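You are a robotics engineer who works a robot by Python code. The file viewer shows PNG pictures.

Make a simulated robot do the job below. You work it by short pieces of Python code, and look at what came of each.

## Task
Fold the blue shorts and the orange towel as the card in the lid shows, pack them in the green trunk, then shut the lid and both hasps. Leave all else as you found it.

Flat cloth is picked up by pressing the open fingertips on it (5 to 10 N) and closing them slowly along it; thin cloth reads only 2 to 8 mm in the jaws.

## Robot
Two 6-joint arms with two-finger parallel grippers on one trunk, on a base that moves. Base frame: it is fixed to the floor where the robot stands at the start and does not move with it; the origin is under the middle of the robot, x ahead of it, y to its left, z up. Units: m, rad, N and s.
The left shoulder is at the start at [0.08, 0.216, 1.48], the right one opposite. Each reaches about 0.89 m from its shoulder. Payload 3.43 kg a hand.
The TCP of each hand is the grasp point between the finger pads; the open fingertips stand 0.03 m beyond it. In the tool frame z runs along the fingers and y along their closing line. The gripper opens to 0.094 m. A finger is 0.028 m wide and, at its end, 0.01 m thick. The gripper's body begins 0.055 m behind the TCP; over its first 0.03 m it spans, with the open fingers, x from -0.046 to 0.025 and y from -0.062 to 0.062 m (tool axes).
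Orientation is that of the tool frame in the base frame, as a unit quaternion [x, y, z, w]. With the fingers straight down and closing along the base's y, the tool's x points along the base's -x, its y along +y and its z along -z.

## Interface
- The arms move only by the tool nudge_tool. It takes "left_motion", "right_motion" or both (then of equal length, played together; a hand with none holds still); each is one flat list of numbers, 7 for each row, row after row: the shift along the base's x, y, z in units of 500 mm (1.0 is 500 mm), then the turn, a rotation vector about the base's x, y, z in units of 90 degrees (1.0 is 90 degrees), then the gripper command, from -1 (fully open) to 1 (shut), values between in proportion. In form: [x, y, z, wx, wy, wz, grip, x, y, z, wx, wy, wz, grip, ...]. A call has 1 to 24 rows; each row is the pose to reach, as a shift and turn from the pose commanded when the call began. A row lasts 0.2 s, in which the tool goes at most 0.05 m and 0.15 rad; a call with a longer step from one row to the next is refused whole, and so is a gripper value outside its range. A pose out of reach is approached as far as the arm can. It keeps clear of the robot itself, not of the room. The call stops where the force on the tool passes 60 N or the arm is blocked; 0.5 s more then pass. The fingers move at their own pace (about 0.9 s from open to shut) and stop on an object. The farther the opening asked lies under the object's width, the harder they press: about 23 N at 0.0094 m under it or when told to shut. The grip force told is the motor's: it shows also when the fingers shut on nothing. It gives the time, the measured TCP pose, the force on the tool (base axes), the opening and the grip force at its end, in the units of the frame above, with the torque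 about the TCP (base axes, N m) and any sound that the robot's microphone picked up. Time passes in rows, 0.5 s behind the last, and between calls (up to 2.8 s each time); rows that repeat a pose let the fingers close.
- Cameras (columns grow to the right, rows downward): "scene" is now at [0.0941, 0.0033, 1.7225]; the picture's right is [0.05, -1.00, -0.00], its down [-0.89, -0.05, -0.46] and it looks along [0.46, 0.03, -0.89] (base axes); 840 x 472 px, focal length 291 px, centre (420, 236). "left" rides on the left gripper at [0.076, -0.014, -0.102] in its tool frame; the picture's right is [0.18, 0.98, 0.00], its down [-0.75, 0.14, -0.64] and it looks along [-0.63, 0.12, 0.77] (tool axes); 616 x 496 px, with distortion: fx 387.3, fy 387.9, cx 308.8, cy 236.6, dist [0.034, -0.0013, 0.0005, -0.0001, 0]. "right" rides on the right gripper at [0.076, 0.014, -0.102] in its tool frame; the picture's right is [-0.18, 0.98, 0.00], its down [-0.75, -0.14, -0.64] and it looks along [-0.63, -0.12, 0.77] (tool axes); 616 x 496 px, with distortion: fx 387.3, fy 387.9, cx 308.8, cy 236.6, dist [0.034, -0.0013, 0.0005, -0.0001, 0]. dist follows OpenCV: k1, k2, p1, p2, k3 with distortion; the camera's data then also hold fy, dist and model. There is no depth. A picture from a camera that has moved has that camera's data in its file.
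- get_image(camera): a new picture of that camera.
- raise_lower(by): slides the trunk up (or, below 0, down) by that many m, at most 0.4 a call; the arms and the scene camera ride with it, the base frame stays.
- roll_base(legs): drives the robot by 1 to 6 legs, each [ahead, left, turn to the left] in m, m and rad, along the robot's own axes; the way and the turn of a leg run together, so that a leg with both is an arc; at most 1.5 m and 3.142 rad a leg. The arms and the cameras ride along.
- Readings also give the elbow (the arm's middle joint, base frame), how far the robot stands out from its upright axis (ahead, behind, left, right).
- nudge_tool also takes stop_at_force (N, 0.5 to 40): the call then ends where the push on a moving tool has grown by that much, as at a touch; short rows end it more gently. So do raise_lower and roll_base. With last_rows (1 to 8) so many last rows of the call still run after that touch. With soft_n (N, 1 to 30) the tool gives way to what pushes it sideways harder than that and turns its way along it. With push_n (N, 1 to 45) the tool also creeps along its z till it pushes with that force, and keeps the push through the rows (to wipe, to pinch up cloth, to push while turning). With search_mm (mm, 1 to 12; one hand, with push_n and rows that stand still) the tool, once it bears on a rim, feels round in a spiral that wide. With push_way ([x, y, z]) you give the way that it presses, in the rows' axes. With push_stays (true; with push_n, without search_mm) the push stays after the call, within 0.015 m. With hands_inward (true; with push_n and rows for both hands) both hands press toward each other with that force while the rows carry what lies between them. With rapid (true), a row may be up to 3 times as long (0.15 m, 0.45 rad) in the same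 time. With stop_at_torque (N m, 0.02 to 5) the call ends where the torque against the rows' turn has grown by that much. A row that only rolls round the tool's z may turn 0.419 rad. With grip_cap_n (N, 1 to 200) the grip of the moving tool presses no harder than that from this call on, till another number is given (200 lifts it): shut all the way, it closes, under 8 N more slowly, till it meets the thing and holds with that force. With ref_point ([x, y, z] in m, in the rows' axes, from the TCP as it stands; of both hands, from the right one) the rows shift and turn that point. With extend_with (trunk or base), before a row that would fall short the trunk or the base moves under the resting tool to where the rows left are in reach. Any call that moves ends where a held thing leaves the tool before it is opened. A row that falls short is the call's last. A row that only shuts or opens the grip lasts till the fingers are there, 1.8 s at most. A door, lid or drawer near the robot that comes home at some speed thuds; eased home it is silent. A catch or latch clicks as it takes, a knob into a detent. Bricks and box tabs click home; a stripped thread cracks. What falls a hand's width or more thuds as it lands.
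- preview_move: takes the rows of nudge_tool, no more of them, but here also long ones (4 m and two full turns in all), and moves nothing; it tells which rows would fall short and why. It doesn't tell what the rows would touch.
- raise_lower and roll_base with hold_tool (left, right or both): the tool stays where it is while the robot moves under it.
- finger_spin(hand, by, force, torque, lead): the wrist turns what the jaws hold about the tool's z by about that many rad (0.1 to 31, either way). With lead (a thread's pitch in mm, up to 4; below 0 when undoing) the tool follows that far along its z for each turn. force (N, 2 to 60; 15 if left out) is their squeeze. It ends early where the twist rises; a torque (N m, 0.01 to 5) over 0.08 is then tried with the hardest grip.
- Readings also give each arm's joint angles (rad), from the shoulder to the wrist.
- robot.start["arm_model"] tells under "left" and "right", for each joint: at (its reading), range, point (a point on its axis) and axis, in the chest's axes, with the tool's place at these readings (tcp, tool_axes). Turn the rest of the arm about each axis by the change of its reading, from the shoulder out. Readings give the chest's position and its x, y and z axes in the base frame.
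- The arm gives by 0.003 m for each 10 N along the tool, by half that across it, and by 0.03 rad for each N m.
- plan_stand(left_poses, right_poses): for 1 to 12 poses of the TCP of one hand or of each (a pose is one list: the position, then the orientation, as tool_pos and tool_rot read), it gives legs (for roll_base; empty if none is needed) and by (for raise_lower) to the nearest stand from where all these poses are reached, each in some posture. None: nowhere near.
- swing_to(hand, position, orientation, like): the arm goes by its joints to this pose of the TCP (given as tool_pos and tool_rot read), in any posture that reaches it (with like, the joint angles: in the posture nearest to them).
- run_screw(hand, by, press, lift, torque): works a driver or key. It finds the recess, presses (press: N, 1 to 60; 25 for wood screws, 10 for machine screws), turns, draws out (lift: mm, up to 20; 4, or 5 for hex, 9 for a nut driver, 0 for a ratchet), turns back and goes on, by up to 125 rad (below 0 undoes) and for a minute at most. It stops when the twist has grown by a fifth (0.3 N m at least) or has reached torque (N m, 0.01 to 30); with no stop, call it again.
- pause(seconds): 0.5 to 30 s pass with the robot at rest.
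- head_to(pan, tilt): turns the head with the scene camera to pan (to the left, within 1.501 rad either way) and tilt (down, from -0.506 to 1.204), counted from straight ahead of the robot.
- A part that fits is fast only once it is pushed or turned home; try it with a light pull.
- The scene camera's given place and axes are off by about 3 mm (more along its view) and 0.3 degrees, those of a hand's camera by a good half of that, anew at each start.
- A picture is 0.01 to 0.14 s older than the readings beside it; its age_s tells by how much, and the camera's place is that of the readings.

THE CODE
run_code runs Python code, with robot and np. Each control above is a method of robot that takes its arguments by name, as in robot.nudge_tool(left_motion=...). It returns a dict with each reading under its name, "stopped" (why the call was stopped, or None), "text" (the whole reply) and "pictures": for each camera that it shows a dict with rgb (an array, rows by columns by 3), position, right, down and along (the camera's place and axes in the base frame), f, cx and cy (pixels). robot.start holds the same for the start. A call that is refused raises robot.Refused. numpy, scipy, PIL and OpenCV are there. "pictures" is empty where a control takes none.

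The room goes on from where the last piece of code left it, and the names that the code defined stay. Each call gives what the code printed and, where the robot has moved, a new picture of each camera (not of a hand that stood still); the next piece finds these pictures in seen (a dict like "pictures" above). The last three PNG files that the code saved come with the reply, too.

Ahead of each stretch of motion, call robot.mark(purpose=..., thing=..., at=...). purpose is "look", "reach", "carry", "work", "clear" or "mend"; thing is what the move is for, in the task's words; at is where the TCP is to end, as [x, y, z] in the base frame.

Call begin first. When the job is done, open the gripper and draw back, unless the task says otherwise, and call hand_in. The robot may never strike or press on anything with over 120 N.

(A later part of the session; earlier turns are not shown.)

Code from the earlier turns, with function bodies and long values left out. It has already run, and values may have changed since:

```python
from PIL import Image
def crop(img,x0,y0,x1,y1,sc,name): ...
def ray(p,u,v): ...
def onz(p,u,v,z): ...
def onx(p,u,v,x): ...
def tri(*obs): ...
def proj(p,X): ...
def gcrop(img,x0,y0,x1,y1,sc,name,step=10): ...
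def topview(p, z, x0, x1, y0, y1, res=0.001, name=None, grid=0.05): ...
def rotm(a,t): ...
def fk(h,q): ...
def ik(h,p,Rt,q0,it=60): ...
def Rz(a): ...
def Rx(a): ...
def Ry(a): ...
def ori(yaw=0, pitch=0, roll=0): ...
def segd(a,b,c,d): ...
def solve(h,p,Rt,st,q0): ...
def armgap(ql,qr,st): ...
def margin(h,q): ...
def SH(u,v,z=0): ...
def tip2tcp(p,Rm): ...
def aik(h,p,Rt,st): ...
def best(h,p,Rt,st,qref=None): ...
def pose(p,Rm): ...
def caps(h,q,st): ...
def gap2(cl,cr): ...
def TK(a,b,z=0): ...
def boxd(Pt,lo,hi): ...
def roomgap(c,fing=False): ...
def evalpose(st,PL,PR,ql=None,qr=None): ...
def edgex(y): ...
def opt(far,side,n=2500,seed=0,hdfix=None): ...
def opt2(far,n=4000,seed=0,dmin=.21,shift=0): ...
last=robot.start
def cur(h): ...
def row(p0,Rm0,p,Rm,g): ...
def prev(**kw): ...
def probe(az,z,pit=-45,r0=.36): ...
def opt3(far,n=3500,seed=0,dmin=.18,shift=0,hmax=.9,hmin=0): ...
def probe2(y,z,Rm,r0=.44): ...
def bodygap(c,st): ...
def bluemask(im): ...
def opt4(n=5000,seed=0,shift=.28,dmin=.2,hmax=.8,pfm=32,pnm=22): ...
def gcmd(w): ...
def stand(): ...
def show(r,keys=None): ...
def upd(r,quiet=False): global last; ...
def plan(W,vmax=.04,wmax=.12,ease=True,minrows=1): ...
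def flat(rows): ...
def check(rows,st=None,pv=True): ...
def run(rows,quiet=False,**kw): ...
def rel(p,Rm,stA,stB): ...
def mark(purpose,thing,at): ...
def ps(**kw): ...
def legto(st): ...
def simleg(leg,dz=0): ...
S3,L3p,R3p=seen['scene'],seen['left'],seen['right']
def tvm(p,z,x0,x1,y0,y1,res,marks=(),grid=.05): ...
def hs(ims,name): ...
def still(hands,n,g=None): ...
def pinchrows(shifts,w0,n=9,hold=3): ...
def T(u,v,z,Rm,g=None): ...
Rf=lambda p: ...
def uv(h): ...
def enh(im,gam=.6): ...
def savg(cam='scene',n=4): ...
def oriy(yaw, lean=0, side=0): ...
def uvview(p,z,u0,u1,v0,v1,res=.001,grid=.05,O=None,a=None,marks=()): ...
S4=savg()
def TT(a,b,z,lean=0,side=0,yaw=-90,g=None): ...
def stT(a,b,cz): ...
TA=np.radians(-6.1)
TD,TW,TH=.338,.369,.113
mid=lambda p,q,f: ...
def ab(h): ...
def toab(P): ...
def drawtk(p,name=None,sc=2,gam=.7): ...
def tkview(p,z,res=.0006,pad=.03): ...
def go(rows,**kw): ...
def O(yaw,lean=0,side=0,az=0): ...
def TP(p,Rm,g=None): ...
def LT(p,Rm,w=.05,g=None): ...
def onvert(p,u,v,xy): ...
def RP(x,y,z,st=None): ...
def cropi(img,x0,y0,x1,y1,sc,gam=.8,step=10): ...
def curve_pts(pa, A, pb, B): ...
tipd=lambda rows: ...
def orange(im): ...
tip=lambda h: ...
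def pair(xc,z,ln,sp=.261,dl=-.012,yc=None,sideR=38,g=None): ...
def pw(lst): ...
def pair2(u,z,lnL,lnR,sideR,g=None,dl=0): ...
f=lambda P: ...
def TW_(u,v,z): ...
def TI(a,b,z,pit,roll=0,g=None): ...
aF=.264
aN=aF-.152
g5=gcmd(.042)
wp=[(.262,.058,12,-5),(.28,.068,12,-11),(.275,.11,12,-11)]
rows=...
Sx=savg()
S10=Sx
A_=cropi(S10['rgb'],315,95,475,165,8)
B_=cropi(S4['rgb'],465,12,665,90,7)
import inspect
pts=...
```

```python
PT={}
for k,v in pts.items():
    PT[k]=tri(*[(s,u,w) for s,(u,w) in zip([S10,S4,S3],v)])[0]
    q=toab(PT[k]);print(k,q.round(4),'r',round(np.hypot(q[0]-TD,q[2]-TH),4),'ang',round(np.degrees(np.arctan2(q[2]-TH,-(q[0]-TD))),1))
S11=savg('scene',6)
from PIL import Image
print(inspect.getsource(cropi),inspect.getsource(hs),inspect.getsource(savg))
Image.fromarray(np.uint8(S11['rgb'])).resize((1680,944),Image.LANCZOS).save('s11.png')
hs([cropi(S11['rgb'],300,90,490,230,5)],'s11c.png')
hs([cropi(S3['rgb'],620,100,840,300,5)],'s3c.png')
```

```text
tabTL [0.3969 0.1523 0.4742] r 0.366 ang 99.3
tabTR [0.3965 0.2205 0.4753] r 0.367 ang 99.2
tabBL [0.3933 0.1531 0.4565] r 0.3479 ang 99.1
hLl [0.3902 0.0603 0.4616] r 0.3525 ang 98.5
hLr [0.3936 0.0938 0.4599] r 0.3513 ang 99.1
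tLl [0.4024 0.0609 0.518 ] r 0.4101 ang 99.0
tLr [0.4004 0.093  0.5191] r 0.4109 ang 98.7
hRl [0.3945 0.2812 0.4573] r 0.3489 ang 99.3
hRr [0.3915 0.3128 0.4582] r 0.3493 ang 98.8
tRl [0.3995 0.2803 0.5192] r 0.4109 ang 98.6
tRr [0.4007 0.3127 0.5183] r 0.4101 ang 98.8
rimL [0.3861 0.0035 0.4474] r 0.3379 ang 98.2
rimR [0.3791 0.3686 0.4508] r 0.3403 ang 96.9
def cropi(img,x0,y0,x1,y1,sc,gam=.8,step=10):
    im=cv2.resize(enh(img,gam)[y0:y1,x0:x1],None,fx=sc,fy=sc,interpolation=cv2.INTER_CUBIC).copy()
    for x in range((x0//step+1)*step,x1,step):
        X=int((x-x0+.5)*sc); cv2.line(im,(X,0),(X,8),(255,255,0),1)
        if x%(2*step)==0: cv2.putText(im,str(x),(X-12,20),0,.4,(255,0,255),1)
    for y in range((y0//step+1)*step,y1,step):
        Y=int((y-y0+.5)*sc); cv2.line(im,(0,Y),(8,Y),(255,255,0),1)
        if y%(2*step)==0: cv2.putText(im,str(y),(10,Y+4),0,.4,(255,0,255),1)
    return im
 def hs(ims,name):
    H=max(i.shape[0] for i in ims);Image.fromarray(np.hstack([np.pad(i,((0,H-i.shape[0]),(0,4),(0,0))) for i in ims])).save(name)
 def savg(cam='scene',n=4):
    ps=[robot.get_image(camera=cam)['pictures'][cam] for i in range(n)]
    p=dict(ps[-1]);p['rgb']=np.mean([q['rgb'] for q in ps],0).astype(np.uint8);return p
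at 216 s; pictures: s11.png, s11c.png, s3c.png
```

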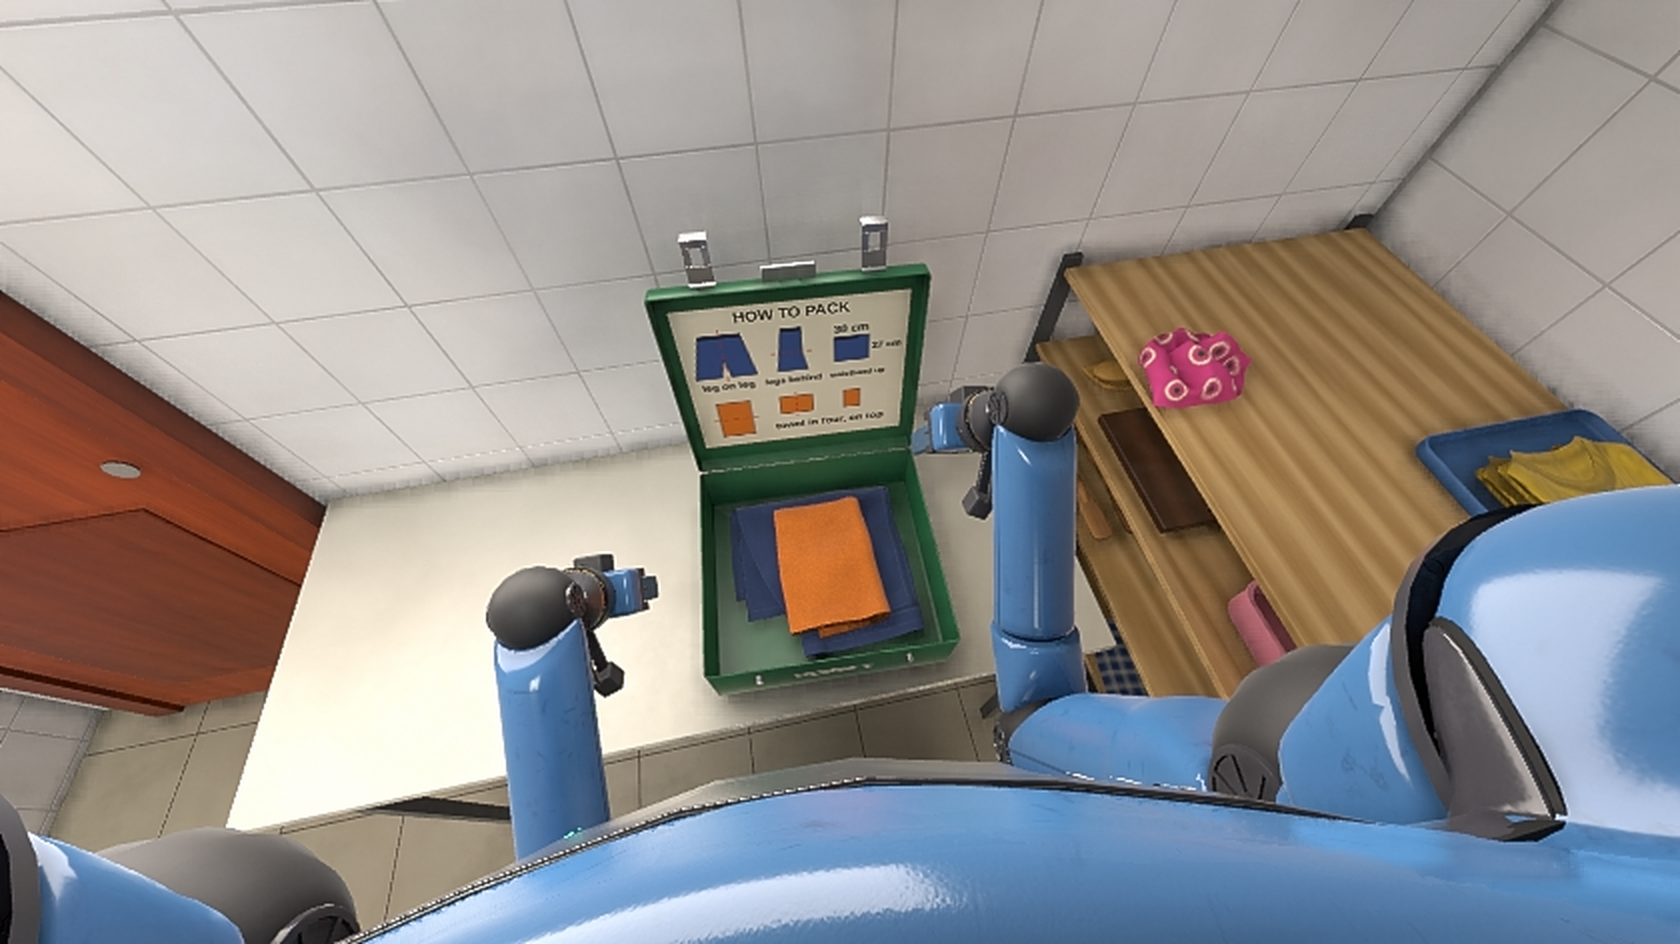

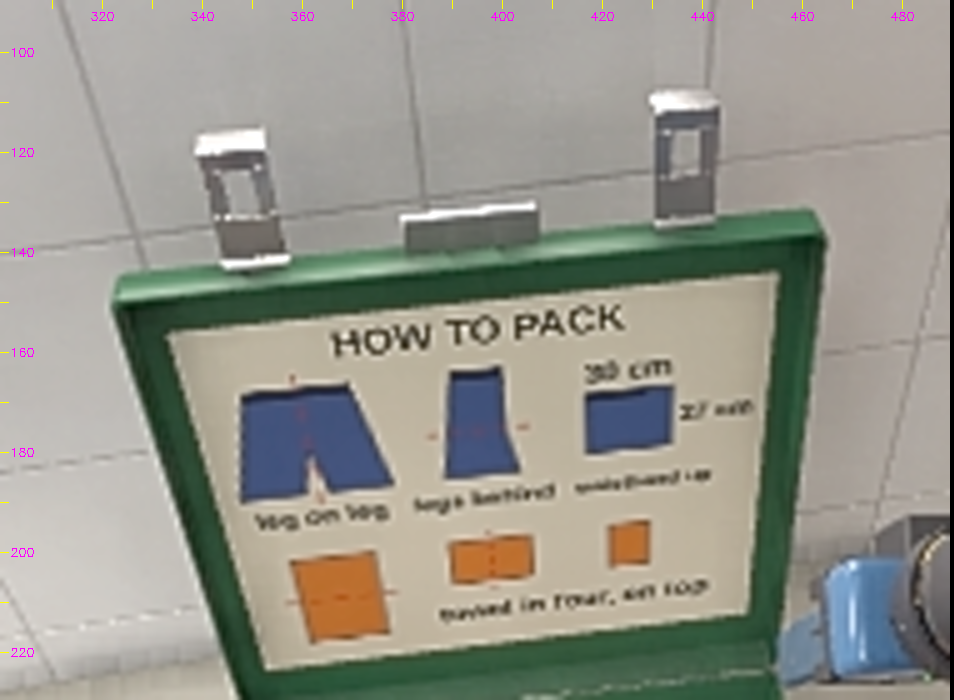

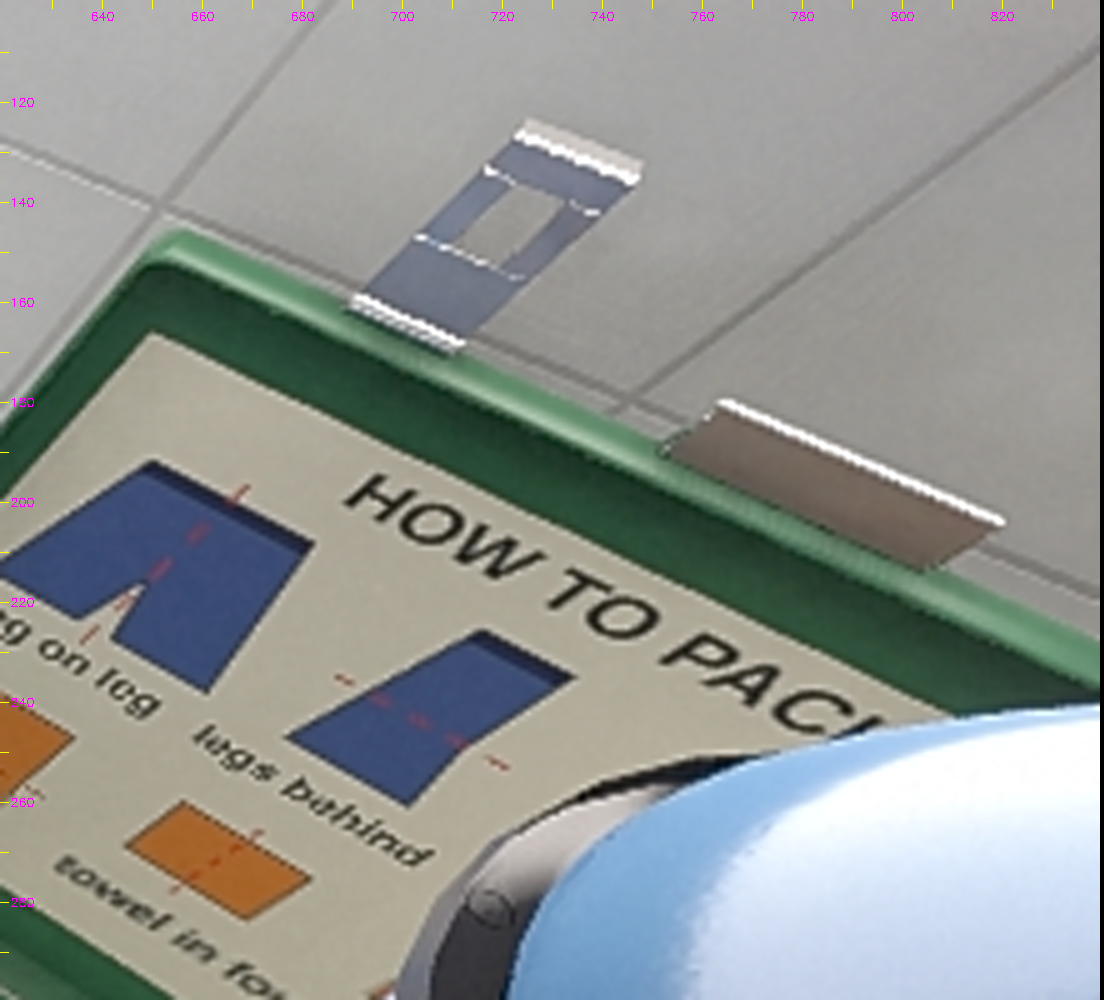

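```python
PH0=np.radians(97.3)
def LP(phi,r,n,b):  # lid frame -> world
    return TK(TD-r*np.cos(phi)+n*np.sin(phi),b,TH+r*np.sin(phi)+n*np.cos(phi))
def toL(P,phi=PH0):
    q=toab(P);da,dz=q[0]-TD,q[2]-TH
    return np.array([-da*np.cos(phi)+dz*np.sin(phi),da*np.sin(phi)+dz*np.cos(phi),q[1]])
for k in PT:print(k,toL(PT[k]).round(4))
AZ=np.degrees(TA)
def LO(phi,dl,side,yaw):return O(yaw,90-np.degrees(phi)+dl,side,AZ)
res=[]
for h in ['right','left']:
  for yaw in (90,-90):
    for side in (-25,0,25):
      for st in [(x,y,hd,z) for x in (.05,.1,.145,.2) for y in (-.3,-.184,-.1,0,.1) for hd in (-.105,-.4,.2) for z in (1.4,1.5)]:
        if st[1]<-.2 and st[0]<.14: continue
        need=[]
        for ph in (97.3,80,60,40,20,0):
            phi=np.radians(ph);ok=None
            for dl in (0,5,-5,10,-10,15,-15,20,-20,25,-25,30,-30,35,40):
                Rm=LO(phi,dl,side,yaw);p=tip2tcp(LP(phi,.348,.012,.186),Rm)
                q,m=best(h,p,Rm,st)
                if m>.06 and bodygap(caps(h,q,st),st)>.015: ok=dl;break
            need.append(ok)
            if ok is None:break
        if None not in need:res.append((max(abs(x) for x in need),h,yaw,side,st,need))
res.sort(key=lambda r:(r[0],abs(r[4][0]-.145)+abs(r[4][1]+.184)+.3*abs(r[4][2]+.105)))
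for r in res[:25]:print(r)
print('here:');
for r in res:
    if r[4][:3]==(.145,-.184,-.105):print(r)
print('side0')
for r in [r for r in res if r[3]==0][:15]:print(r)
```

```text
tabTL [0.3658 0.0125 0.1523]
tabTR [0.3668 0.012  0.2205]
tabBL [0.3477 0.0112 0.1531]
hLl [0.3524 0.0075 0.0603]
hLr [0.3511 0.0111 0.0938]
tLl [0.4099 0.0125 0.0609]
tLr [0.4108 0.0103 0.093 ]
hRl [0.3487 0.0123 0.2812]
hRr [0.3492 0.0092 0.3128]
tRl [0.4108 0.0094 0.2803]
tRr [0.41   0.0107 0.3127]
rimL [0.3378 0.0052 0.0035]
rimR [ 0.3403 -0.0021  0.3686]
(10, 'right', 90, 25, (0.1, -0.184, -0.105, 1.5), [10, 10, 0, 0, 0, -5])
(10, 'right', -90, 25, (0.1, -0.184, -0.105, 1.5), [10, 10, 0, 0, 0, -5])
(10, 'left', 90, -25, (0.05, -0.184, -0.4, 1.5), [10, 10, 0, 0, 0, 0])
(10, 'left', -90, -25, (0.05, -0.184, -0.4, 1.5), [10, 10, 0, 0, 0, 0])
(15, 'right', 90, 25, (0.1, -0.1, -0.105, 1.5), [15, 15, 5, 0, 0, 0])
(15, 'right', -90, 25, (0.1, -0.1, -0.105, 1.5), [15, 15, 5, 0, 0, 0])
(15, 'right', 90, 25, (0.05, -0.184, 0.2, 1.5), [10, 15, 0, 0, 0, 0])
(15, 'right', -90, 25, (0.05, -0.184, 0.2, 1.5), [10, 15, 0, 0, 0, 0])
(15, 'left', 90, -25, (0.145, -0.3, 0.2, 1.5), [15, 15, 0, 0, 0, 0])
(15, 'left', -90, -25, (0.145, -0.3, 0.2, 1.5), [15, 15, 0, 0, 0, 0])
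(20, 'right', 90, 25, (0.145, -0.1, -0.4, 1.5), [20, 10, 0, 0, 0, 0])
(20, 'right', -90, 25, (0.145, -0.1, -0.4, 1.5), [20, 10, 0, 0, 0, 0])
(20, 'right', 90, 25, (0.2, -0.1, -0.4, 1.5), [5, 20, 5, 10, 0, 0])
(20, 'right', -90, 25, (0.2, -0.1, -0.4, 1.5), [5, 20, 5, 10, 0, 0])
(20, 'right', 90, -25, (0.1, 0, -0.105, 1.5), [20, 20, 5, 0, 0, 0])
(20, 'right', 90, 0, (0.1, 0, -0.105, 1.5), [15, 20, 10, 0, 0, 0])
(20, 'right', -90, -25, (0.1, 0, -0.105, 1.5), [20, 20, 5, 0, 0, 0])
(20, 'right', -90, 0, (0.1, 0, -0.105, 1.5), [15, 20, 10, 0, 0, 0])
(20, 'left', 90, -25, (0.05, -0.1, -0.4, 1.4), [20, 20, 10, 0, 0, -10])
(20, 'left', 90, -25, (0.05, -0.1, -0.4, 1.5), [20, 0, 0, 0, 0, -20])
(20, 'left', -90, -25, (0.05, -0.1, -0.4, 1.4), [20, 20, 10, 0, 0, -10])
(20, 'left', -90, -25, (0.05, -0.1, -0.4, 1.5), [20, 0, 0, 0, 0, -20])
(20, 'right', 90, 0, (0.145, 0, -0.4, 1.5), [20, 20, 5, 0, 0, 0])
(20, 'right', -90, 0, (0.145, 0, -0.4, 1.5), [20, 20, 5, 0, 0, 0])
(20, 'right', 90, -25, (0.145, 0.1, -0.105, 1.5), [5, 20, 5, 0, 0, 0])
here:
side0
(20, 'right', 90, 0, (0.1, 0, -0.105, 1.5), [15, 20, 10, 0, 0, 0])
(20, 'right', -90, 0, (0.1, 0, -0.105, 1.5), [15, 20, 10, 0, 0, 0])
(20, 'right', 90, 0, (0.145, 0, -0.4, 1.5), [20, 20, 5, 0, 0, 0])
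(20, 'right', -90, 0, (0.145, 0, -0.4, 1.5), [20, 20, 5, 0, 0, 0])
(25, 'right', 90, 0, (0.05, -0.1, -0.105, 1.5), [25, 15, 5, 0, 0, 0])
(25, 'right', -90, 0, (0.05, -0.1, -0.105, 1.5), [25, 15, 5, 0, 0, 0])
(25, 'right', 90, 0, (0.05, -0.1, 0.2, 1.5), [10, 25, 10, 5, 0, 0])
(25, 'right', -90, 0, (0.05, -0.1, 0.2, 1.5), [10, 25, 10, 5, 0, 0])
(25, 'right', 90, 0, (0.2, 0, -0.4, 1.5), [5, 25, 10, 15, 0, 0])
(25, 'right', -90, 0, (0.2, 0, -0.4, 1.5), [5, 25, 10, 15, 0, 0])
(25, 'right', 90, 0, (0.145, 0.1, -0.4, 1.5), [25, 15, 5, 0, 0, 0])
(25, 'right', -90, 0, (0.145, 0.1, -0.4, 1.5), [25, 15, 5, 0, 0, 0])
(25, 'right', 90, 0, (0.1, 0.1, 0.2, 1.5), [5, 25, 10, -15, 25, 0])
(30, 'right', 90, 0, (0.1, -0.1, -0.105, 1.5), [15, 25, 10, 0, 0, -30])
(30, 'right', -90, 0, (0.1, -0.1, -0.105, 1.5), [15, 25, 10, 0, 0, -30])
at 216 s; pictures: none, as the robot has not moved
```

```python
def arcposes(d0,d1,side,b=.18,r=.349,n=.012,yaw=-90,phs=np.linspace(97.3,0,14),hold=75):
    out=[]
    for ph in phs:
        dl=np.interp(ph,[0,hold,97.3],[d1,d0,d0]);phi=np.radians(ph)
        Rm=LO(phi,dl,side,yaw);out.append((tip2tcp(LP(phi,r,n,b),Rm),Rm))
    return out
def evalarc(st,ps,h='right'):
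    q=np.array(last[h+'_joint angles']);ms=[];bs=[];qs=[];rg=[]
    for p,Rm in ps:
        q2,m=best(h,p,Rm,st,q)
        ms.append(m)
        if q2 is None:bs.append(-1);continue
        q=q2;qs.append(q);c=caps(h,q,st);bs.append(bodygap(c,st))
    return np.array(ms),np.array(bs),np.array(qs)
res=[]
for x in (.06,.08,.1,.12,.145):
  for y in (-.184,-.16,-.13,-.1):
    for hd in (-.105,-.2,-.3,0):
      for side in (20,25,30):
        for d0 in (8,12,16,20):
          for d1 in (-10,-20):
            st=(x,y,hd,1.499);ms,bs,qs=evalarc(st,arcposes(d0,d1,side))
            if ms.min()>.05 and bs.min()>.015:res.append((d0,side,d1,st,round(ms.min(),2),round(bs.min(),3),np.abs(np.diff(qs,axis=0)).max().round(2)))
res.sort(key=lambda r:(r[0],r[1],-r[5]))
import itertools
for k,g in itertools.groupby(res,key=lambda r:(r[0],r[1])):
    for r in list(g)[:4]:print(r)
ms,bs,qs=evalarc(stand(),arcposes(16,-20,30));print(ms.round(2),bs.round(3))
```

```text
(12, 25, -20, (0.1, -0.13, -0.105, 1.499), np.float64(0.05), np.float64(0.049), np.float64(0.84))
(12, 25, -10, (0.1, -0.13, -0.105, 1.499), np.float64(0.05), np.float64(0.047), np.float64(0.63))
(12, 25, -20, (0.12, -0.13, -0.2, 1.499), np.float64(0.06), np.float64(0.042), np.float64(0.63))
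(12, 25, -20, (0.08, -0.16, 0, 1.499), np.float64(0.06), np.float64(0.041), np.float64(1.94))
(12, 30, -10, (0.12, -0.1, -0.2, 1.499), np.float64(0.07), np.float64(0.062), np.float64(0.65))
(12, 30, -20, (0.12, -0.1, -0.2, 1.499), np.float64(0.07), np.float64(0.062), np.float64(0.65))
(12, 30, -10, (0.1, -0.13, -0.105, 1.499), np.float64(0.08), np.float64(0.059), np.float64(0.84))
(12, 30, -20, (0.1, -0.13, -0.105, 1.499), np.float64(0.08), np.float64(0.059), np.float64(0.74))
(16, 20, -20, (0.06, -0.1, 0, 1.499), np.float64(0.09), np.float64(0.061), np.float64(1.41))
(16, 20, -10, (0.06, -0.1, 0, 1.499), np.float64(0.09), np.float64(0.06), np.float64(2.69))
(16, 20, -20, (0.08, -0.1, -0.105, 1.499), np.float64(0.07), np.float64(0.057), np.float64(1.22))
(16, 20, -10, (0.08, -0.1, -0.105, 1.499), np.float64(0.07), np.float64(0.055), np.float64(1.04))
(16, 25, -20, (0.08, -0.1, -0.105, 1.499), np.float64(0.06), np.float64(0.062), np.float64(0.7))
(16, 25, -10, (0.1, -0.1, -0.105, 1.499), np.float64(0.08), np.float64(0.062), np.float64(0.78))
(16, 25, -20, (0.1, -0.1, -0.105, 1.499), np.float64(0.08), np.float64(0.062), np.float64(0.68))
(16, 25, -10, (0.08, -0.1, -0.105, 1.499), np.float64(0.06), np.float64(0.061), np.float64(0.79))
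(16, 30, -10, (0.12, -0.1, -0.2, 1.499), np.float64(0.12), np.float64(0.062), np.float64(0.54))
(16, 30, -20, (0.12, -0.1, -0.2, 1.499), np.float64(0.12), np.float64(0.062), np.float64(0.54))
(16, 30, -10, (0.145, -0.1, -0.3, 1.499), np.float64(0.11), np.float64(0.06), np.float64(0.53))
(16, 30, -20, (0.145, -0.1, -0.3, 1.499), np.float64(0.11), np.float64(0.06), np.float64(0.53))
(20, 20, -20, (0.06, -0.1, 0, 1.499), np.float64(0.13), np.float64(0.061), np.float64(1.37))
(20, 20, -20, (0.08, -0.1, 0, 1.499), np.float64(0.08), np.float64(0.061), np.float64(1.46))
(20, 20, -10, (0.06, -0.1, 0, 1.499), np.float64(0.13), np.float64(0.06), np.float64(2.73))
(20, 20, -10, (0.08, -0.1, 0, 1.499), np.float64(0.08), np.float64(0.059), np.float64(2.84))
(20, 25, -20, (0.08, -0.1, -0.105, 1.499), np.float64(0.16), np.float64(0.062), np.float64(0.67))
(20, 25, -10, (0.1, -0.1, -0.105, 1.499), np.float64(0.11), np.float64(0.062), np.float64(0.74))
(20, 25, -20, (0.1, -0.1, -0.105, 1.499), np.float64(0.11), np.float64(0.062), np.float64(0.65))
(20, 25, -20, (0.12, -0.1, -0.105, 1.499), np.float64(0.06), np.float64(0.062), np.float64(0.62))
(20, 30, -10, (0.1, -0.1, -0.2, 1.499), np.float64(0.18), np.float64(0.062), np.float64(0.57))
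(20, 30, -20, (0.1, -0.1, -0.2, 1.499), np.float64(0.18), np.float64(0.062), np.float64(0.57))
(20, 30, -10, (0.12, -0.1, -0.2, 1.499), np.float64(0.15), np.float64(0.062), np.float64(0.48))
(20, 30, -20, (0.12, -0.1, -0.2, 1.499), np.float64(0.15), np.float64(0.062), np.float64(0.48))
[0.14 0.08 0.08 0.12 0.17 0.17 0.08 0.04 0.07 0.15 0.28 0.37 0.46 0.54] [0.238 0.201 0.162 0.127 0.105 0.068 0.056 0.043 0.036 0.035 0.035 0.025
 0.012 0.005]
at 216 s; pictures: none, as the robot has not moved
```

```python
np.set_printoptions(linewidth=200,suppress=True)
for st,d0,d1,side,hold in [(stand(),18,-30,28,75),((.1,-.13,-.105,1.499),18,-25,25,70),((.1,-.12,-.2,1.499),18,-25,25,70),((.09,-.16,-.105,1.499),18,-25,25,70)]:
    ms,bs,qs=evalarc(st,arcposes(d0,d1,side,hold=hold))
    print(st);print(np.c_[ms,bs].T.round(3));print(qs[:,[0,1,3,4,5,6]].T.round(2))
```

```text
(0.1447, -0.1842, -0.10499209122827242, 1.4992)
[[0.142 0.087 0.087 0.137 0.165 0.164 0.075 0.036 0.051 0.119 0.231 0.378 0.17  0.513]
 [0.233 0.196 0.157 0.123 0.103 0.068 0.056 0.041 0.033 0.029 0.036 0.028 0.017 0.009]]
[[-0.13 -0.14 -0.17 -0.19 -0.22 -0.26 -0.31 -0.37 -0.45 -0.54 -0.66 -0.79 -0.9  -0.98]
 [ 0.95  0.77  0.6   0.43  0.29  0.13 -0.05 -0.25 -0.43 -0.58 -0.67 -0.7  -0.69 -0.64]
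 [ 1.2   1.58  1.87  2.11  2.27  2.4   2.49  2.53  2.51  2.45  2.33  2.19  2.01  1.81]
 [ 0.48  0.47  0.44  0.39  0.36  0.32  0.27  0.22  0.16  0.07 -0.09 -0.39 -0.84  1.81]
 [-1.87 -1.92 -1.92 -1.87 -1.84 -1.76 -1.63 -1.42 -1.17 -0.91 -0.68 -0.49 -0.4   0.4 ]
 [ 1.86  1.89  1.89  1.87  1.87  1.85  1.83  1.81  1.82  1.88  2.03  2.34  2.83  0.21]]
(0.1, -0.13, -0.105, 1.499)
[[0.254 0.143 0.121 0.157 0.226 0.26  0.162 0.112 0.117 0.176 0.282 0.427 0.494 0.247]
 [0.265 0.228 0.189 0.15  0.12  0.09  0.062 0.061 0.057 0.058 0.057 0.055 0.053 0.051]]
[[-0.06 -0.07 -0.07 -0.09 -0.1  -0.12 -0.14 -0.16 -0.19 -0.23 -0.28 -0.33 -0.38 -0.41]
 [ 1.12  0.88  0.7   0.52  0.34  0.18  0.   -0.19 -0.37 -0.52 -0.62 -0.66 -0.66 -0.61]
 [ 0.87  1.36  1.7   1.97  2.17  2.31  2.4   2.45  2.45  2.39  2.28  2.14  1.96  1.75]
 [ 0.43  0.43  0.42  0.4   0.38  0.36  0.34  0.32  0.31  0.31  0.33  0.37  0.52 -1.01]
 [-1.75 -1.86 -1.89 -1.85 -1.78 -1.71 -1.59 -1.4  -1.17 -0.91 -0.66 -0.42 -0.2   0.07]
 [ 1.72  1.77  1.78  1.77  1.74  1.72  1.68  1.63  1.57  1.52  1.46  1.39  1.23  2.75]]
(0.1, -0.12, -0.2, 1.499)
[[0.141 0.199 0.163 0.191 0.252 0.313 0.225 0.168 0.164 0.213 0.311 0.45  0.545 0.586]
 [0.267 0.229 0.189 0.149 0.118 0.093 0.062 0.058 0.057 0.057 0.056 0.054 0.052 0.052]]
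[[-0.15 -0.15 -0.16 -0.17 -0.18 -0.19 -0.21 -0.23 -0.25 -0.28 -0.31 -0.35 -0.38 -0.4 ]
 [ 1.23  0.94  0.74  0.56  0.39  0.23  0.06 -0.13 -0.3  -0.45 -0.56 -0.61 -0.61 -0.57]
 [ 0.63  1.23  1.6   1.88  2.09  2.24  2.34  2.4   2.4   2.35  2.25  2.12  1.94  1.73]
 [ 0.43  0.43  0.42  0.41  0.39  0.37  0.35  0.34  0.33  0.35  0.39  0.48  0.72  1.59]
 [-1.64 -1.81 -1.84 -1.82 -1.75 -1.69 -1.58 -1.41 -1.2  -0.95 -0.71 -0.48 -0.28 -0.15]
 [ 1.66  1.74  1.76  1.74  1.72  1.7   1.66  1.61  1.55  1.48  1.4   1.27  1.01  0.11]]
(0.09, -0.16, -0.105, 1.499)
[[0.265 0.185 0.158 0.191 0.257 0.298 0.199 0.147 0.149 0.204 0.307 0.449 0.547 0.591]
 [0.265 0.227 0.187 0.146 0.115 0.088 0.059 0.057 0.049 0.049 0.049 0.045 0.042 0.038]]
[[-0.1  -0.12 -0.13 -0.15 -0.18 -0.21 -0.24 -0.28 -0.33 -0.39 -0.45 -0.52 -0.59 -0.63]
 [ 1.16  0.91  0.72  0.54  0.37  0.21  0.04 -0.15 -0.32 -0.47 -0.56 -0.61 -0.6  -0.56]
 [ 0.78  1.3   1.65  1.93  2.13  2.27  2.37  2.42  2.42  2.36  2.26  2.12  1.94  1.73]
 [ 0.42  0.41  0.39  0.36  0.32  0.3   0.26  0.23  0.19  0.15  0.08 -0.06 -0.43  1.56]
 [-1.69 -1.82 -1.85 -1.82 -1.75 -1.68 -1.56 -1.38 -1.15 -0.9  -0.65 -0.42 -0.23  0.15]
 [ 1.74  1.8   1.81  1.8   1.78  1.77  1.74  1.72  1.7   1.71  1.76  1.89  2.26  0.26]]
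at 216 s; pictures: none, as the robot has not moved
```

```python
import time
def arc2(d0,d1,s0,s1,b=.18,r=.352,n=.012,yaw=-90,phs=np.linspace(97.3,0,14),hold=72):
    out=[]
    for ph in phs:
        dl=np.interp(ph,[0,hold,97.3],[d1,d0,d0]);sd=np.interp(ph,[0,hold,97.3],[s1,s0,s0]);phi=np.radians(ph)
        Rm=LO(phi,dl,sd,yaw);out.append((tip2tcp(LP(phi,r,n,b),Rm),Rm))
    return out
def evq(st,ps,h='right'):
    q=np.array(last[h+'_joint angles']);ms=[];qs=[]
    for p,Rm in ps:
        q,m=best(h,p,Rm,st,q)
        if m<.07:return None
        ms.append(m);qs.append(q)
    return np.array(ms),np.array(qs)
t0=time.time();res=[]
A={(d0,d1,s0,s1):arc2(d0,d1,s0,s1) for d0 in (12,16,20) for d1 in (-8,-16) for s0 in (0,10,20) for s1 in (0,10,20)}
for x in (.06,.09,.12,.145):
  for y in (-.14,-.1,-.06,-.02,.03):
    for hd in (-.105,-.25,.05):
      st=(x,y,hd,1.499)
      for k,ps in A.items():
        e=evq(st,ps)
        if e is None:continue
        ms,qs=e;j=np.abs(np.diff(qs,axis=0)).max();s=np.abs(qs[:,5]).min()
        if j<.55 and s>.3:
            bd=min(bodygap(caps('right',q,st),st) for q in qs[-4:])
            if bd>.02:res.append((k,st,round(ms.min(),2),round(j,2),round(s,2),round(bd,3)))
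print(time.time()-t0,len(res))
res.sort(key=lambda r:(r[0][0]*1.0+r[0][2]*.5+abs(r[0][1])*.3+r[0][3]*.3+100*np.hypot(r[1][0]-.145,r[1][1]+.184)*.3))
for r in res[:30]:print(r)
```

```text
0.49782896041870117 1
((20, -16, 20, 20), (0.09, -0.06, -0.105, 1.499), np.float64(0.11), np.float64(0.53), np.float64(0.46), 0.039)
at 216 s; pictures: none, as the robot has not moved
```

```python
t0=time.time();res=[]
A={(d0,d1,s0,s1):arc2(d0,d1,s0,s1) for d0 in (12,16,20) for d1 in (-10,-18,-24) for s0 in (10,17,24) for s1 in (-10,0,10,17,24)}
for x in (.06,.08,.1,.12,.145):
  for y in (-.18,-.15,-.12,-.09,-.06,-.03,.0,.04):
    for hd in (-.105,-.2,-.3,0):
      st=(x,y,hd,1.499)
      for k,ps in A.items():
        e=evq(st,ps)
        if e is None:continue
        ms,qs=e;j=np.abs(np.diff(qs[:,[0,4,6]],axis=0)).max();s=np.abs(qs[:,5]).min()
        if j<.7 and s>.28:
            bd=min(bodygap(caps('right',q,st),st) for q in qs[-4:])
            if bd>.02:res.append((k,st,round(float(ms.min()),2),round(float(j),2),round(float(s),2),round(bd,3)))
print(time.time()-t0,len(res))
res.sort(key=lambda r:(r[0][0]*1.0+r[0][2]*.5+abs(r[0][1])*.5+abs(r[0][3])*.3+100*np.hypot(r[1][0]-.145,r[1][1]+.184)*.3))
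for r in res[:40]:print(r)
```

```text
4.2967751026153564 155
((20, -10, 10, 10), (0.12, 0.0, -0.3, 1.499), 0.11, 0.68, 0.4, 0.052)
((20, -10, 10, 10), (0.1, 0.0, -0.2, 1.499), 0.1, 0.64, 0.42, 0.03)
((20, -10, 10, 17), (0.12, -0.03, -0.3, 1.499), 0.11, 0.62, 0.42, 0.057)
((20, -10, 10, 17), (0.1, -0.03, -0.2, 1.499), 0.1, 0.58, 0.45, 0.036)
((20, -10, 10, 24), (0.12, -0.06, -0.3, 1.499), 0.11, 0.6, 0.45, 0.061)
((20, -10, 10, 24), (0.1, -0.06, -0.2, 1.499), 0.1, 0.59, 0.47, 0.044)
((20, -10, 10, 24), (0.08, -0.06, -0.105, 1.499), 0.1, 0.56, 0.51, 0.023)
((20, -10, 10, 24), (0.12, -0.03, -0.3, 1.499), 0.11, 0.46, 0.68, 0.028)
((20, -10, 17, 10), (0.145, 0.0, -0.3, 1.499), 0.07, 0.5, 0.54, 0.025)
((20, -10, 17, 10), (0.12, 0.0, -0.3, 1.499), 0.08, 0.61, 0.46, 0.05)
((20, -10, 17, 10), (0.1, 0.0, -0.2, 1.499), 0.1, 0.57, 0.49, 0.025)
((20, -18, 10, 10), (0.12, 0.0, -0.3, 1.499), 0.11, 0.6, 0.39, 0.055)
((20, -18, 10, 10), (0.1, 0.0, -0.2, 1.499), 0.1, 0.56, 0.42, 0.032)
((20, -10, 17, 17), (0.145, -0.03, -0.3, 1.499), 0.07, 0.5, 0.56, 0.036)
((20, -10, 17, 17), (0.12, -0.03, -0.3, 1.499), 0.13, 0.56, 0.49, 0.057)
((20, -10, 17, 17), (0.1, -0.03, -0.2, 1.499), 0.12, 0.53, 0.52, 0.036)
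((20, -18, 10, 17), (0.06, -0.06, 0, 1.499), 0.09, 0.68, 0.32, 0.033)
((20, -18, 10, 17), (0.12, -0.03, -0.3, 1.499), 0.11, 0.54, 0.45, 0.059)
((20, -18, 10, 17), (0.1, -0.03, -0.2, 1.499), 0.1, 0.52, 0.48, 0.038)
((16, -10, 24, 24), (0.06, -0.09, 0, 1.499), 0.08, 0.62, 0.46, 0.037)
((20, -10, 17, 24), (0.08, -0.09, 0, 1.499), 0.07, 0.62, 0.4, 0.032)
((20, -18, 17, 0), (0.145, 0.04, -0.3, 1.499), 0.07, 0.68, 0.36, 0.024)
((20, -10, 17, 24), (0.145, -0.06, -0.3, 1.499), 0.08, 0.51, 0.56, 0.048)
((20, -10, 17, 24), (0.12, -0.06, -0.2, 1.499), 0.08, 0.5, 0.58, 0.029)
((20, -10, 17, 24), (0.12, -0.06, -0.3, 1.499), 0.13, 0.52, 0.51, 0.062)
((16, -18, 17, 24), (0.06, -0.09, 0, 1.499), 0.07, 0.58, 0.41, 0.04)
((20, -10, 17, 24), (0.06, -0.09, 0, 1.499), 0.12, 0.67, 0.39, 0.041)
((20, -10, 17, 24), (0.1, -0.06, -0.2, 1.499), 0.13, 0.5, 0.54, 0.044)
((20, -18, 10, 17), (0.12, 0.0, -0.3, 1.499), 0.11, 0.4, 0.68, 0.021)
((20, -10, 17, 24), (0.08, -0.06, -0.105, 1.499), 0.12, 0.49, 0.57, 0.023)
((20, -18, 10, 24), (0.12, -0.06, -0.3, 1.499), 0.11, 0.52, 0.51, 0.061)
((20, -18, 10, 24), (0.06, -0.09, 0, 1.499), 0.1, 0.66, 0.37, 0.04)
((20, -18, 10, 24), (0.1, -0.06, -0.2, 1.499), 0.1, 0.51, 0.53, 0.045)
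((20, -10, 17, 24), (0.12, -0.03, -0.3, 1.499), 0.13, 0.41, 0.74, 0.028)
((20, -18, 10, 24), (0.08, -0.06, -0.105, 1.499), 0.1, 0.48, 0.57, 0.023)
((20, -24, 10, 10), (0.12, 0.0, -0.3, 1.499), 0.11, 0.54, 0.38, 0.058)
((20, -24, 10, 10), (0.1, 0.0, -0.2, 1.499), 0.1, 0.52, 0.4, 0.036)
((20, -18, 10, 24), (0.12, -0.03, -0.3, 1.499), 0.11, 0.39, 0.72, 0.029)
((20, -18, 17, 10), (0.145, 0.0, -0.3, 1.499), 0.07, 0.47, 0.51, 0.032)
((20, -10, 24, 17), (0.1, -0.06, -0.105, 1.499), 0.1, 0.7, 0.4, 0.046)
at 216 s; pictures: none, as the robot has not moved
```

```python
LIDOPEN=False
for st in [(.11,-.02,-.24,1.499),(.1,-.02,-.2,1.499),(.12,-.02,-.3,1.499),(.11,-.04,-.25,1.499)]:
    print(st)
    for k in [(19,-12,12,15),(20,-14,12,18)]:
        e=evq(st,arc2(*k))
        if e is None:print(k,None);continue
        ms,qs=e;print(k,ms.min().round(2),np.abs(np.diff(qs[:,[0,4,6]],axis=0)).max().round(2),np.abs(qs[:,5]).min().round(2),round(min(bodygap(caps('right',q,st),st) for q in qs),3),qs[0].round(2),qs[-1].round(2))
    for dl in (20,25,30):
        Rm=LO(PH0,dl,12,-90);q,m=best('right',tip2tcp(LP(PH0,.395,.0,.185),Rm),Rm,st);print('  pre',dl,round(m,2),end='')
    print()
    for h,b,yaws,sides in [('right',.297,(-90,0),(0,15)),('right',.077,(-90,0),(0,)),('left',.077,(0,90),(0,-15,-30))]:
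        for yaw in yaws:
            for sd in sides:
                o=[]
                for lean,a,z in[(25,-.055,.16),(35,-.06,.10),(45,-.012,.06)]:
                    Rm=O(yaw,lean,sd,AZ);q,m=best(h,tip2tcp(TK(a,b,z),Rm),Rm,st)
                    o.append(None if q is None else (round(float(m),2),round(float(q[5]),2),round(bodygap(caps(h,q,st),st),3)))
                print('  ',h,b,yaw,sd,o)
LIDOPEN=True
```

```text
(0.11, -0.02, -0.24, 1.499)
(19, -12, 12, 15) 0.09 0.58 0.48 0.04 [-0.11  1.27  0.    0.6   0.21 -1.67  1.57] [ 0.14 -0.55  0.    1.57  2.06 -0.61 -0.65]
(20, -14, 12, 18) 0.1 0.46 0.6 0.025 [-0.11  1.24  0.    0.66  0.21 -1.68  1.58] [ 0.24 -0.55  0.    1.59  1.84 -0.71 -0.46]
  pre 20 0.22  pre 25 0.21  pre 30 0.23
   right 0.297 -90 0 [(0.36, -1.33, 0.022), (0.58, -0.94, -0.003), (0.7, -0.64, 0.016)]
   right 0.297 -90 15 [(0.43, -1.57, 0.012), (0.66, -1.3, -0.012), (0.81, -1.05, 0.012)]
   right 0.297 0 0 [(0.36, -1.33, 0.022), (0.58, -0.94, -0.003), (0.7, -0.64, 0.016)]
   right 0.297 0 15 [(0.43, -1.57, 0.012), (0.66, -1.3, -0.012), (0.81, -1.05, 0.012)]
   right 0.077 -90 0 [(0.42, -1.42, 0.023), (0.46, -1.1, 0.012), (0.28, -0.82, 0.018)]
   right 0.077 0 0 [(0.42, -1.42, 0.023), (0.63, -1.1, 0.012), (0.79, -0.82, 0.018)]
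   left 0.077 0 0 [(0.37, -1.63, 0.003), (0.59, -1.42, -0.009), (0.72, -1.2, -0.004)]
   left 0.077 0 -15 [(0.52, -1.33, 0.013), (0.75, -1.08, -0.003), (0.82, -0.85, 0.007)]
   left 0.077 0 -30 [(0.5, -1.0, 0.025), (0.73, -0.68, 0.013), (0.82, -0.42, 0.019)]
   left 0.077 90 0 [(0.29, -1.63, 0.003), (0.05, -1.42, -0.009), (0.53, 1.2, -0.004)]
   left 0.077 90 -15 [(0.38, -1.33, 0.013), (0.11, -1.08, -0.003), (0.51, 0.85, 0.007)]
   left 0.077 90 -30 [(0.5, -1.0, 0.025), (0.33, -0.68, 0.013), (0.17, -0.42, 0.019)]
(0.1, -0.02, -0.2, 1.499)
(19, -12, 12, 15) 0.09 0.57 0.49 0.032 [-0.07  1.28  0.    0.59  0.21 -1.66  1.57] [ 0.19 -0.55  0.    1.57  2.05 -0.62 -0.64]
(20, -14, 12, 18) 0.11 0.46 0.6 0.018 [-0.07  1.25  0.    0.65  0.22 -1.67  1.57] [ 0.29 -0.54  0.    1.59  1.83 -0.71 -0.46]
  pre 20 0.21  pre 25 0.22  pre 30 0.24
   right 0.297 -90 0 [(0.37, -1.34, 0.017), (0.58, -0.94, -0.009), (0.7, -0.64, 0.012)]
   right 0.297 -90 15 [(0.43, -1.57, 0.009), (0.67, -1.3, -0.015), (0.81, -1.05, 0.01)]
   right 0.297 0 0 [(0.37, -1.34, 0.017), (0.58, -0.94, -0.009), (0.7, -0.64, 0.012)]
   right 0.297 0 15 [(0.43, -1.57, 0.009), (0.67, -1.3, -0.015), (0.81, -1.05, 0.01)]
   right 0.077 -90 0 [(0.42, -1.42, 0.027), (0.47, -1.09, 0.016), (0.29, -0.82, 0.021)]
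   right 0.077 0 0 [(0.42, -1.42, 0.027), (0.63, -1.09, 0.016), (0.79, -0.82, 0.021)]
   left 0.077 0 0 [(0.39, -1.62, 0.002), (0.62, -1.39, -0.004), (0.74, -1.16, -0.005)]
   left 0.077 0 -15 [(0.55, -1.32, 0.012), (0.77, -1.06, 0.002), (0.84, -0.81, 0.005)]
   left 0.077 0 -30 [(0.52, -1.01, 0.026), (0.75, -0.67, 0.017), (0.85, -0.4, 0.022)]
   left 0.077 90 0 [(0.33, -1.62, 0.002), (0.1, -1.39, -0.004), (0.53, 1.16, -0.005)]
   left 0.077 90 -15 [(0.44, -1.32, 0.012), (0.18, -1.06, 0.002), (0.02, -0.81, 0.005)]
   left 0.077 90 -30 [(0.52, -1.01, 0.026), (0.44, -0.67, 0.017), (0.31, -0.4, 0.022)]
(0.12, -0.02, -0.3, 1.499)
(19, -12, 12, 15) 0.09 0.6 0.46 0.054 [-0.18  1.3   0.    0.54  0.21 -1.64  1.57] [ 0.06 -0.55  0.    1.57  2.09 -0.59 -0.66]
(20, -14, 12, 18) 0.11 0.47 0.58 0.038 [-0.18  1.27  0.    0.61  0.21 -1.65  1.57] [ 0.16 -0.54  0.    1.59  1.86 -0.69 -0.47]
  pre 20 0.19  pre 25 0.23  pre 30 0.25
   right 0.297 -90 0 [(0.37, -1.34, 0.032), (0.58, -0.94, 0.009), (0.7, -0.63, 0.026)]
   right 0.297 -90 15 [(0.44, -1.57, 0.019), (0.67, -1.29, -0.004), (0.81, -1.04, 0.018)]
   right 0.297 0 0 [(0.37, -1.34, 0.032), (0.58, -0.94, 0.009), (0.7, -0.63, 0.026)]
   right 0.297 0 15 [(0.44, -1.57, 0.019), (0.67, -1.29, -0.004), (0.81, -1.04, 0.018)]
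   right 0.077 -90 0 [(0.43, -1.42, 0.018), (0.47, -1.1, 0.007), (0.29, -0.82, 0.013)]
   right 0.077 0 0 [(0.43, -1.42, 0.018), (0.64, -1.1, 0.007), (0.8, -0.82, 0.013)]
   left 0.077 0 0 [(0.35, -1.66, 0.004), (0.55, -1.46, -0.013), (0.72, -1.25, -0.003)]
   left 0.077 0 -15 [(0.49, -1.34, 0.01), (0.72, -1.12, -0.006), (0.8, -0.9, 0.002)]
   left 0.077 0 -30 [(0.47, -0.98, 0.026), (0.69, -0.7, 0.008), (0.78, -0.46, 0.02)]
   left 0.077 90 0 [(0.23, -1.66, 0.004), (0.33, 1.46, -0.013), (0.53, 1.25, -0.003)]
   left 0.077 90 -15 [(0.31, -1.34, 0.01), (0.03, -1.12, -0.006), (0.54, 0.9, 0.002)]
   left 0.077 90 -30 [(0.47, -0.98, 0.026), (0.18, -0.7, 0.008), (0.48, 0.46, 0.02)]
(0.11, -0.04, -0.25, 1.499)
(19, -12, 12, 15) 0.1 0.9 0.3 0.06 [-0.15  1.27  0.    0.6   0.21 -1.66  1.6 ] [-0.09 -0.56  0.    1.57  2.39 -0.46 -0.88]
(20, -14, 12, 18) 0.11 0.62 0.43 0.058 [-0.15  1.24  0.    0.66  0.21 -1.67  1.6 ] [ 0.03 -0.56  0.    1.6   2.04 -0.55 -0.59]
  pre 20 0.22  pre 25 0.22  pre 30 0.24
   right 0.297 -90 0 [(0.35, -1.31, 0.035), (0.56, -0.89, 0.014), (0.68, -0.57, 0.029)]
   right 0.297 -90 15 [(0.43, -1.53, 0.013), (0.64, -1.24, -0.011), (0.77, -0.99, 0.012)]
   right 0.297 0 0 [(0.35, -1.31, 0.035), (0.56, -0.89, 0.014), (0.68, -0.57, 0.029)]
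   right 0.297 0 15 [(0.43, -1.53, 0.013), (0.64, -1.24, -0.011), (0.77, -0.99, 0.012)]
   right 0.077 -90 0 [(0.45, -1.45, 0.017), (0.41, -1.14, 0.008), (0.23, -0.87, 0.01)]
   right 0.077 0 0 [(0.45, -1.45, 0.017), (0.66, -1.14, 0.008), (0.82, -0.87, 0.01)]
   left 0.077 0 0 [(0.38, -1.63, 0.004), (0.6, -1.41, -0.01), (0.74, -1.19, -0.004)]
   left 0.077 0 -15 [(0.48, -1.31, 0.014), (0.71, -1.06, 0.0), (0.85, -0.83, 0.005)]
   left 0.077 0 -30 [(0.46, -0.98, 0.032), (0.68, -0.65, 0.015), (0.77, -0.38, 0.026)]
   left 0.077 90 0 [(0.3, -1.63, 0.004), (0.05, -1.41, -0.01), (0.53, 1.19, -0.004)]
   left 0.077 90 -15 [(0.4, -1.31, 0.014), (0.12, -1.06, 0.0), (0.51, 0.83, 0.006)]
   left 0.077 90 -30 [(0.46, -0.98, 0.032), (0.37, -0.65, 0.015), (0.23, -0.38, 0.026)]
at 216 s; pictures: none, as the robot has not moved
```

```python
for st in [(.1,-.035,-.22,1.499),(.085,-.05,-.15,1.499)]:
    print(st,toab([st[0],st[1],0]).round(3))
    for k in [(19,-12,12,15),(20,-14,12,18),(20,-14,14,22)]:
        e=evq(st,arc2(*k))
        if e is None:print(k,None);continue
        ms,qs=e;print(k,ms.min().round(2),np.abs(np.diff(qs[:,[0,4,6]],axis=0)).max().round(2),np.abs(qs[:,5]).min().round(2),round(min(bodygap(caps('right',q,st),st) for q in qs),3),qs[0].round(2),qs[-1].round(2))
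    for h,b,yaws,sides in [('right',.297,(-90,),(-20,-10,0)),('right',.077,(-90,),(0,10,20,30))]:
        for yaw in yaws:
            for sd in sides:
                o=[]
                for lean,a,z in[(20,-.055,.16),(30,-.06,.10),(40,-.012,.06)]:
                    Rm=O(yaw,lean,sd,AZ);q,m=best(h,tip2tcp(TK(a,b,z),Rm),Rm,st)
                    o.append(None if q is None else (round(float(m),2),round(float(q[0]),2),round(float(q[5]),2),round(bodygap(caps(h,q,st),st),3)))
                print('  ',h,b,yaw,sd,o)
```

```text
(0.1, -0.035, -0.22, 1.499) [-0.382  0.008 -0.8  ]
(19, -12, 12, 15) 0.09 0.78 0.35 0.061 [-0.12  1.3   0.    0.54  0.21 -1.63  1.59] [-0.01 -0.55  0.    1.57  2.28 -0.49 -0.8 ]
(20, -14, 12, 18) 0.12 0.57 0.48 0.046 [-0.12  1.27  0.    0.61  0.21 -1.65  1.59] [ 0.11 -0.55  0.    1.59  1.98 -0.58 -0.54]
(20, -14, 14, 22) 0.12 0.43 0.64 0.028 [-0.1   1.27  0.    0.6   0.25 -1.64  1.58] [ 0.24 -0.53  0.    1.58  1.81 -0.75 -0.43]
   right 0.297 -90 -20 [(0.4, -0.19, -1.41, 0.06), (0.59, -0.2, -1.0, 0.059), (0.71, -0.2, -0.72, 0.061)]
   right 0.297 -90 -10 [(0.36, 0.02, -1.39, 0.06), (0.55, 0.05, -0.92, 0.054), (0.69, 0.04, -0.59, 0.058)]
   right 0.297 -90 0 [(0.37, 0.22, -1.44, 0.037), (0.55, 0.3, -1.01, 0.018), (0.71, 0.27, -0.69, 0.03)]
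   right 0.077 -90 0 [(0.46, -0.79, -1.53, 0.027), (0.55, -0.91, -1.19, 0.016), (0.41, -0.87, -0.9, 0.02)]
   right 0.077 -90 10 [(0.42, -0.64, -1.39, 0.038), (0.6, -0.76, -0.99, 0.031), (0.7, -0.71, -0.67, 0.032)]
   right 0.077 -90 20 [(0.42, -0.47, -1.3, 0.049), (0.61, -0.55, -0.86, 0.045), (0.75, -0.52, -0.54, 0.045)]
   right 0.077 -90 30 [(0.46, -0.29, -1.28, 0.057), (0.66, -0.33, -0.88, 0.054), (0.76, -0.31, -0.61, 0.057)]
(0.085, -0.05, -0.15, 1.499) [-0.395  0.024 -0.8  ]
(19, -12, 12, 15) 0.1 1.09 0.24 0.062 [-0.06  1.28  0.    0.58  0.21 -1.65  1.61] [-0.07 -0.56  0.    1.57  2.53 -0.42 -1.  ]
(20, -14, 12, 18) 0.12 0.7 0.37 0.053 [-0.06  1.25  0.    0.64  0.21 -1.66  1.61] [ 0.06 -0.56  0.    1.6   2.13 -0.49 -0.65]
(20, -14, 14, 22) 0.12 0.5 0.55 0.032 [-0.05  1.25  0.    0.63  0.24 -1.66  1.6 ] [ 0.2  -0.54  0.    1.58  1.9  -0.66 -0.48]
   right 0.297 -90 -20 [(0.4, -0.18, -1.43, 0.06), (0.59, -0.21, -1.04, 0.059), (0.71, -0.2, -0.76, 0.061)]
   right 0.297 -90 -10 [(0.36, 0.03, -1.39, 0.059), (0.54, 0.04, -0.93, 0.055), (0.68, 0.04, -0.6, 0.058)]
   right 0.297 -90 0 [(0.36, 0.23, -1.43, 0.034), (0.54, 0.31, -0.99, 0.015), (0.69, 0.28, -0.67, 0.028)]
   right 0.077 -90 0 [(0.46, -0.76, -1.55, 0.028), (0.51, -0.89, -1.21, 0.017), (0.37, -0.84, -0.93, 0.024)]
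   right 0.077 -90 10 [(0.43, -0.62, -1.4, 0.041), (0.61, -0.74, -1.01, 0.031), (0.62, -0.7, -0.7, 0.033)]
   right 0.077 -90 20 [(0.43, -0.46, -1.29, 0.05), (0.62, -0.55, -0.85, 0.045), (0.76, -0.51, -0.53, 0.045)]
   right 0.077 -90 30 [(0.46, -0.28, -1.25, 0.057), (0.66, -0.33, -0.84, 0.054), (0.77, -0.3, -0.57, 0.057)]
at 216 s; pictures: none, as the robot has not moved
```

```python
STL=(.1,-.033,-.22)
leg=legto(STL);print(leg)
tabP=LP(PH0,.355,.012,.185)
mark('reach','lid of the green trunk',tabP+[0,0,.03])
r=robot.roll_base(legs=[leg]);upd(r);print(stand())
```

```text
[-0.06861037165248533, 0.14205479954862066, -0.11500790877172758]
t=218.5 stopped=None st=[ 0.101 -0.032 -0.222  1.499]
 l p=[0.5398 0.0866 1.0573] z=[ 0.39 -0.17 -0.9 ] F=[0.2, 1.6, 0.3] w=0.0421 gf=0.2
 r p=[ 0.5455 -0.3424  1.1568] z=[ 0.49  0.05 -0.87] F=[-3.2, -1.0, -1.7] w=0.0421 gf=0.1
stops so far: 2
(0.101, -0.0324, -0.22181444230612463, 1.4992)
at 218 s; pictures: scene, right, left
```

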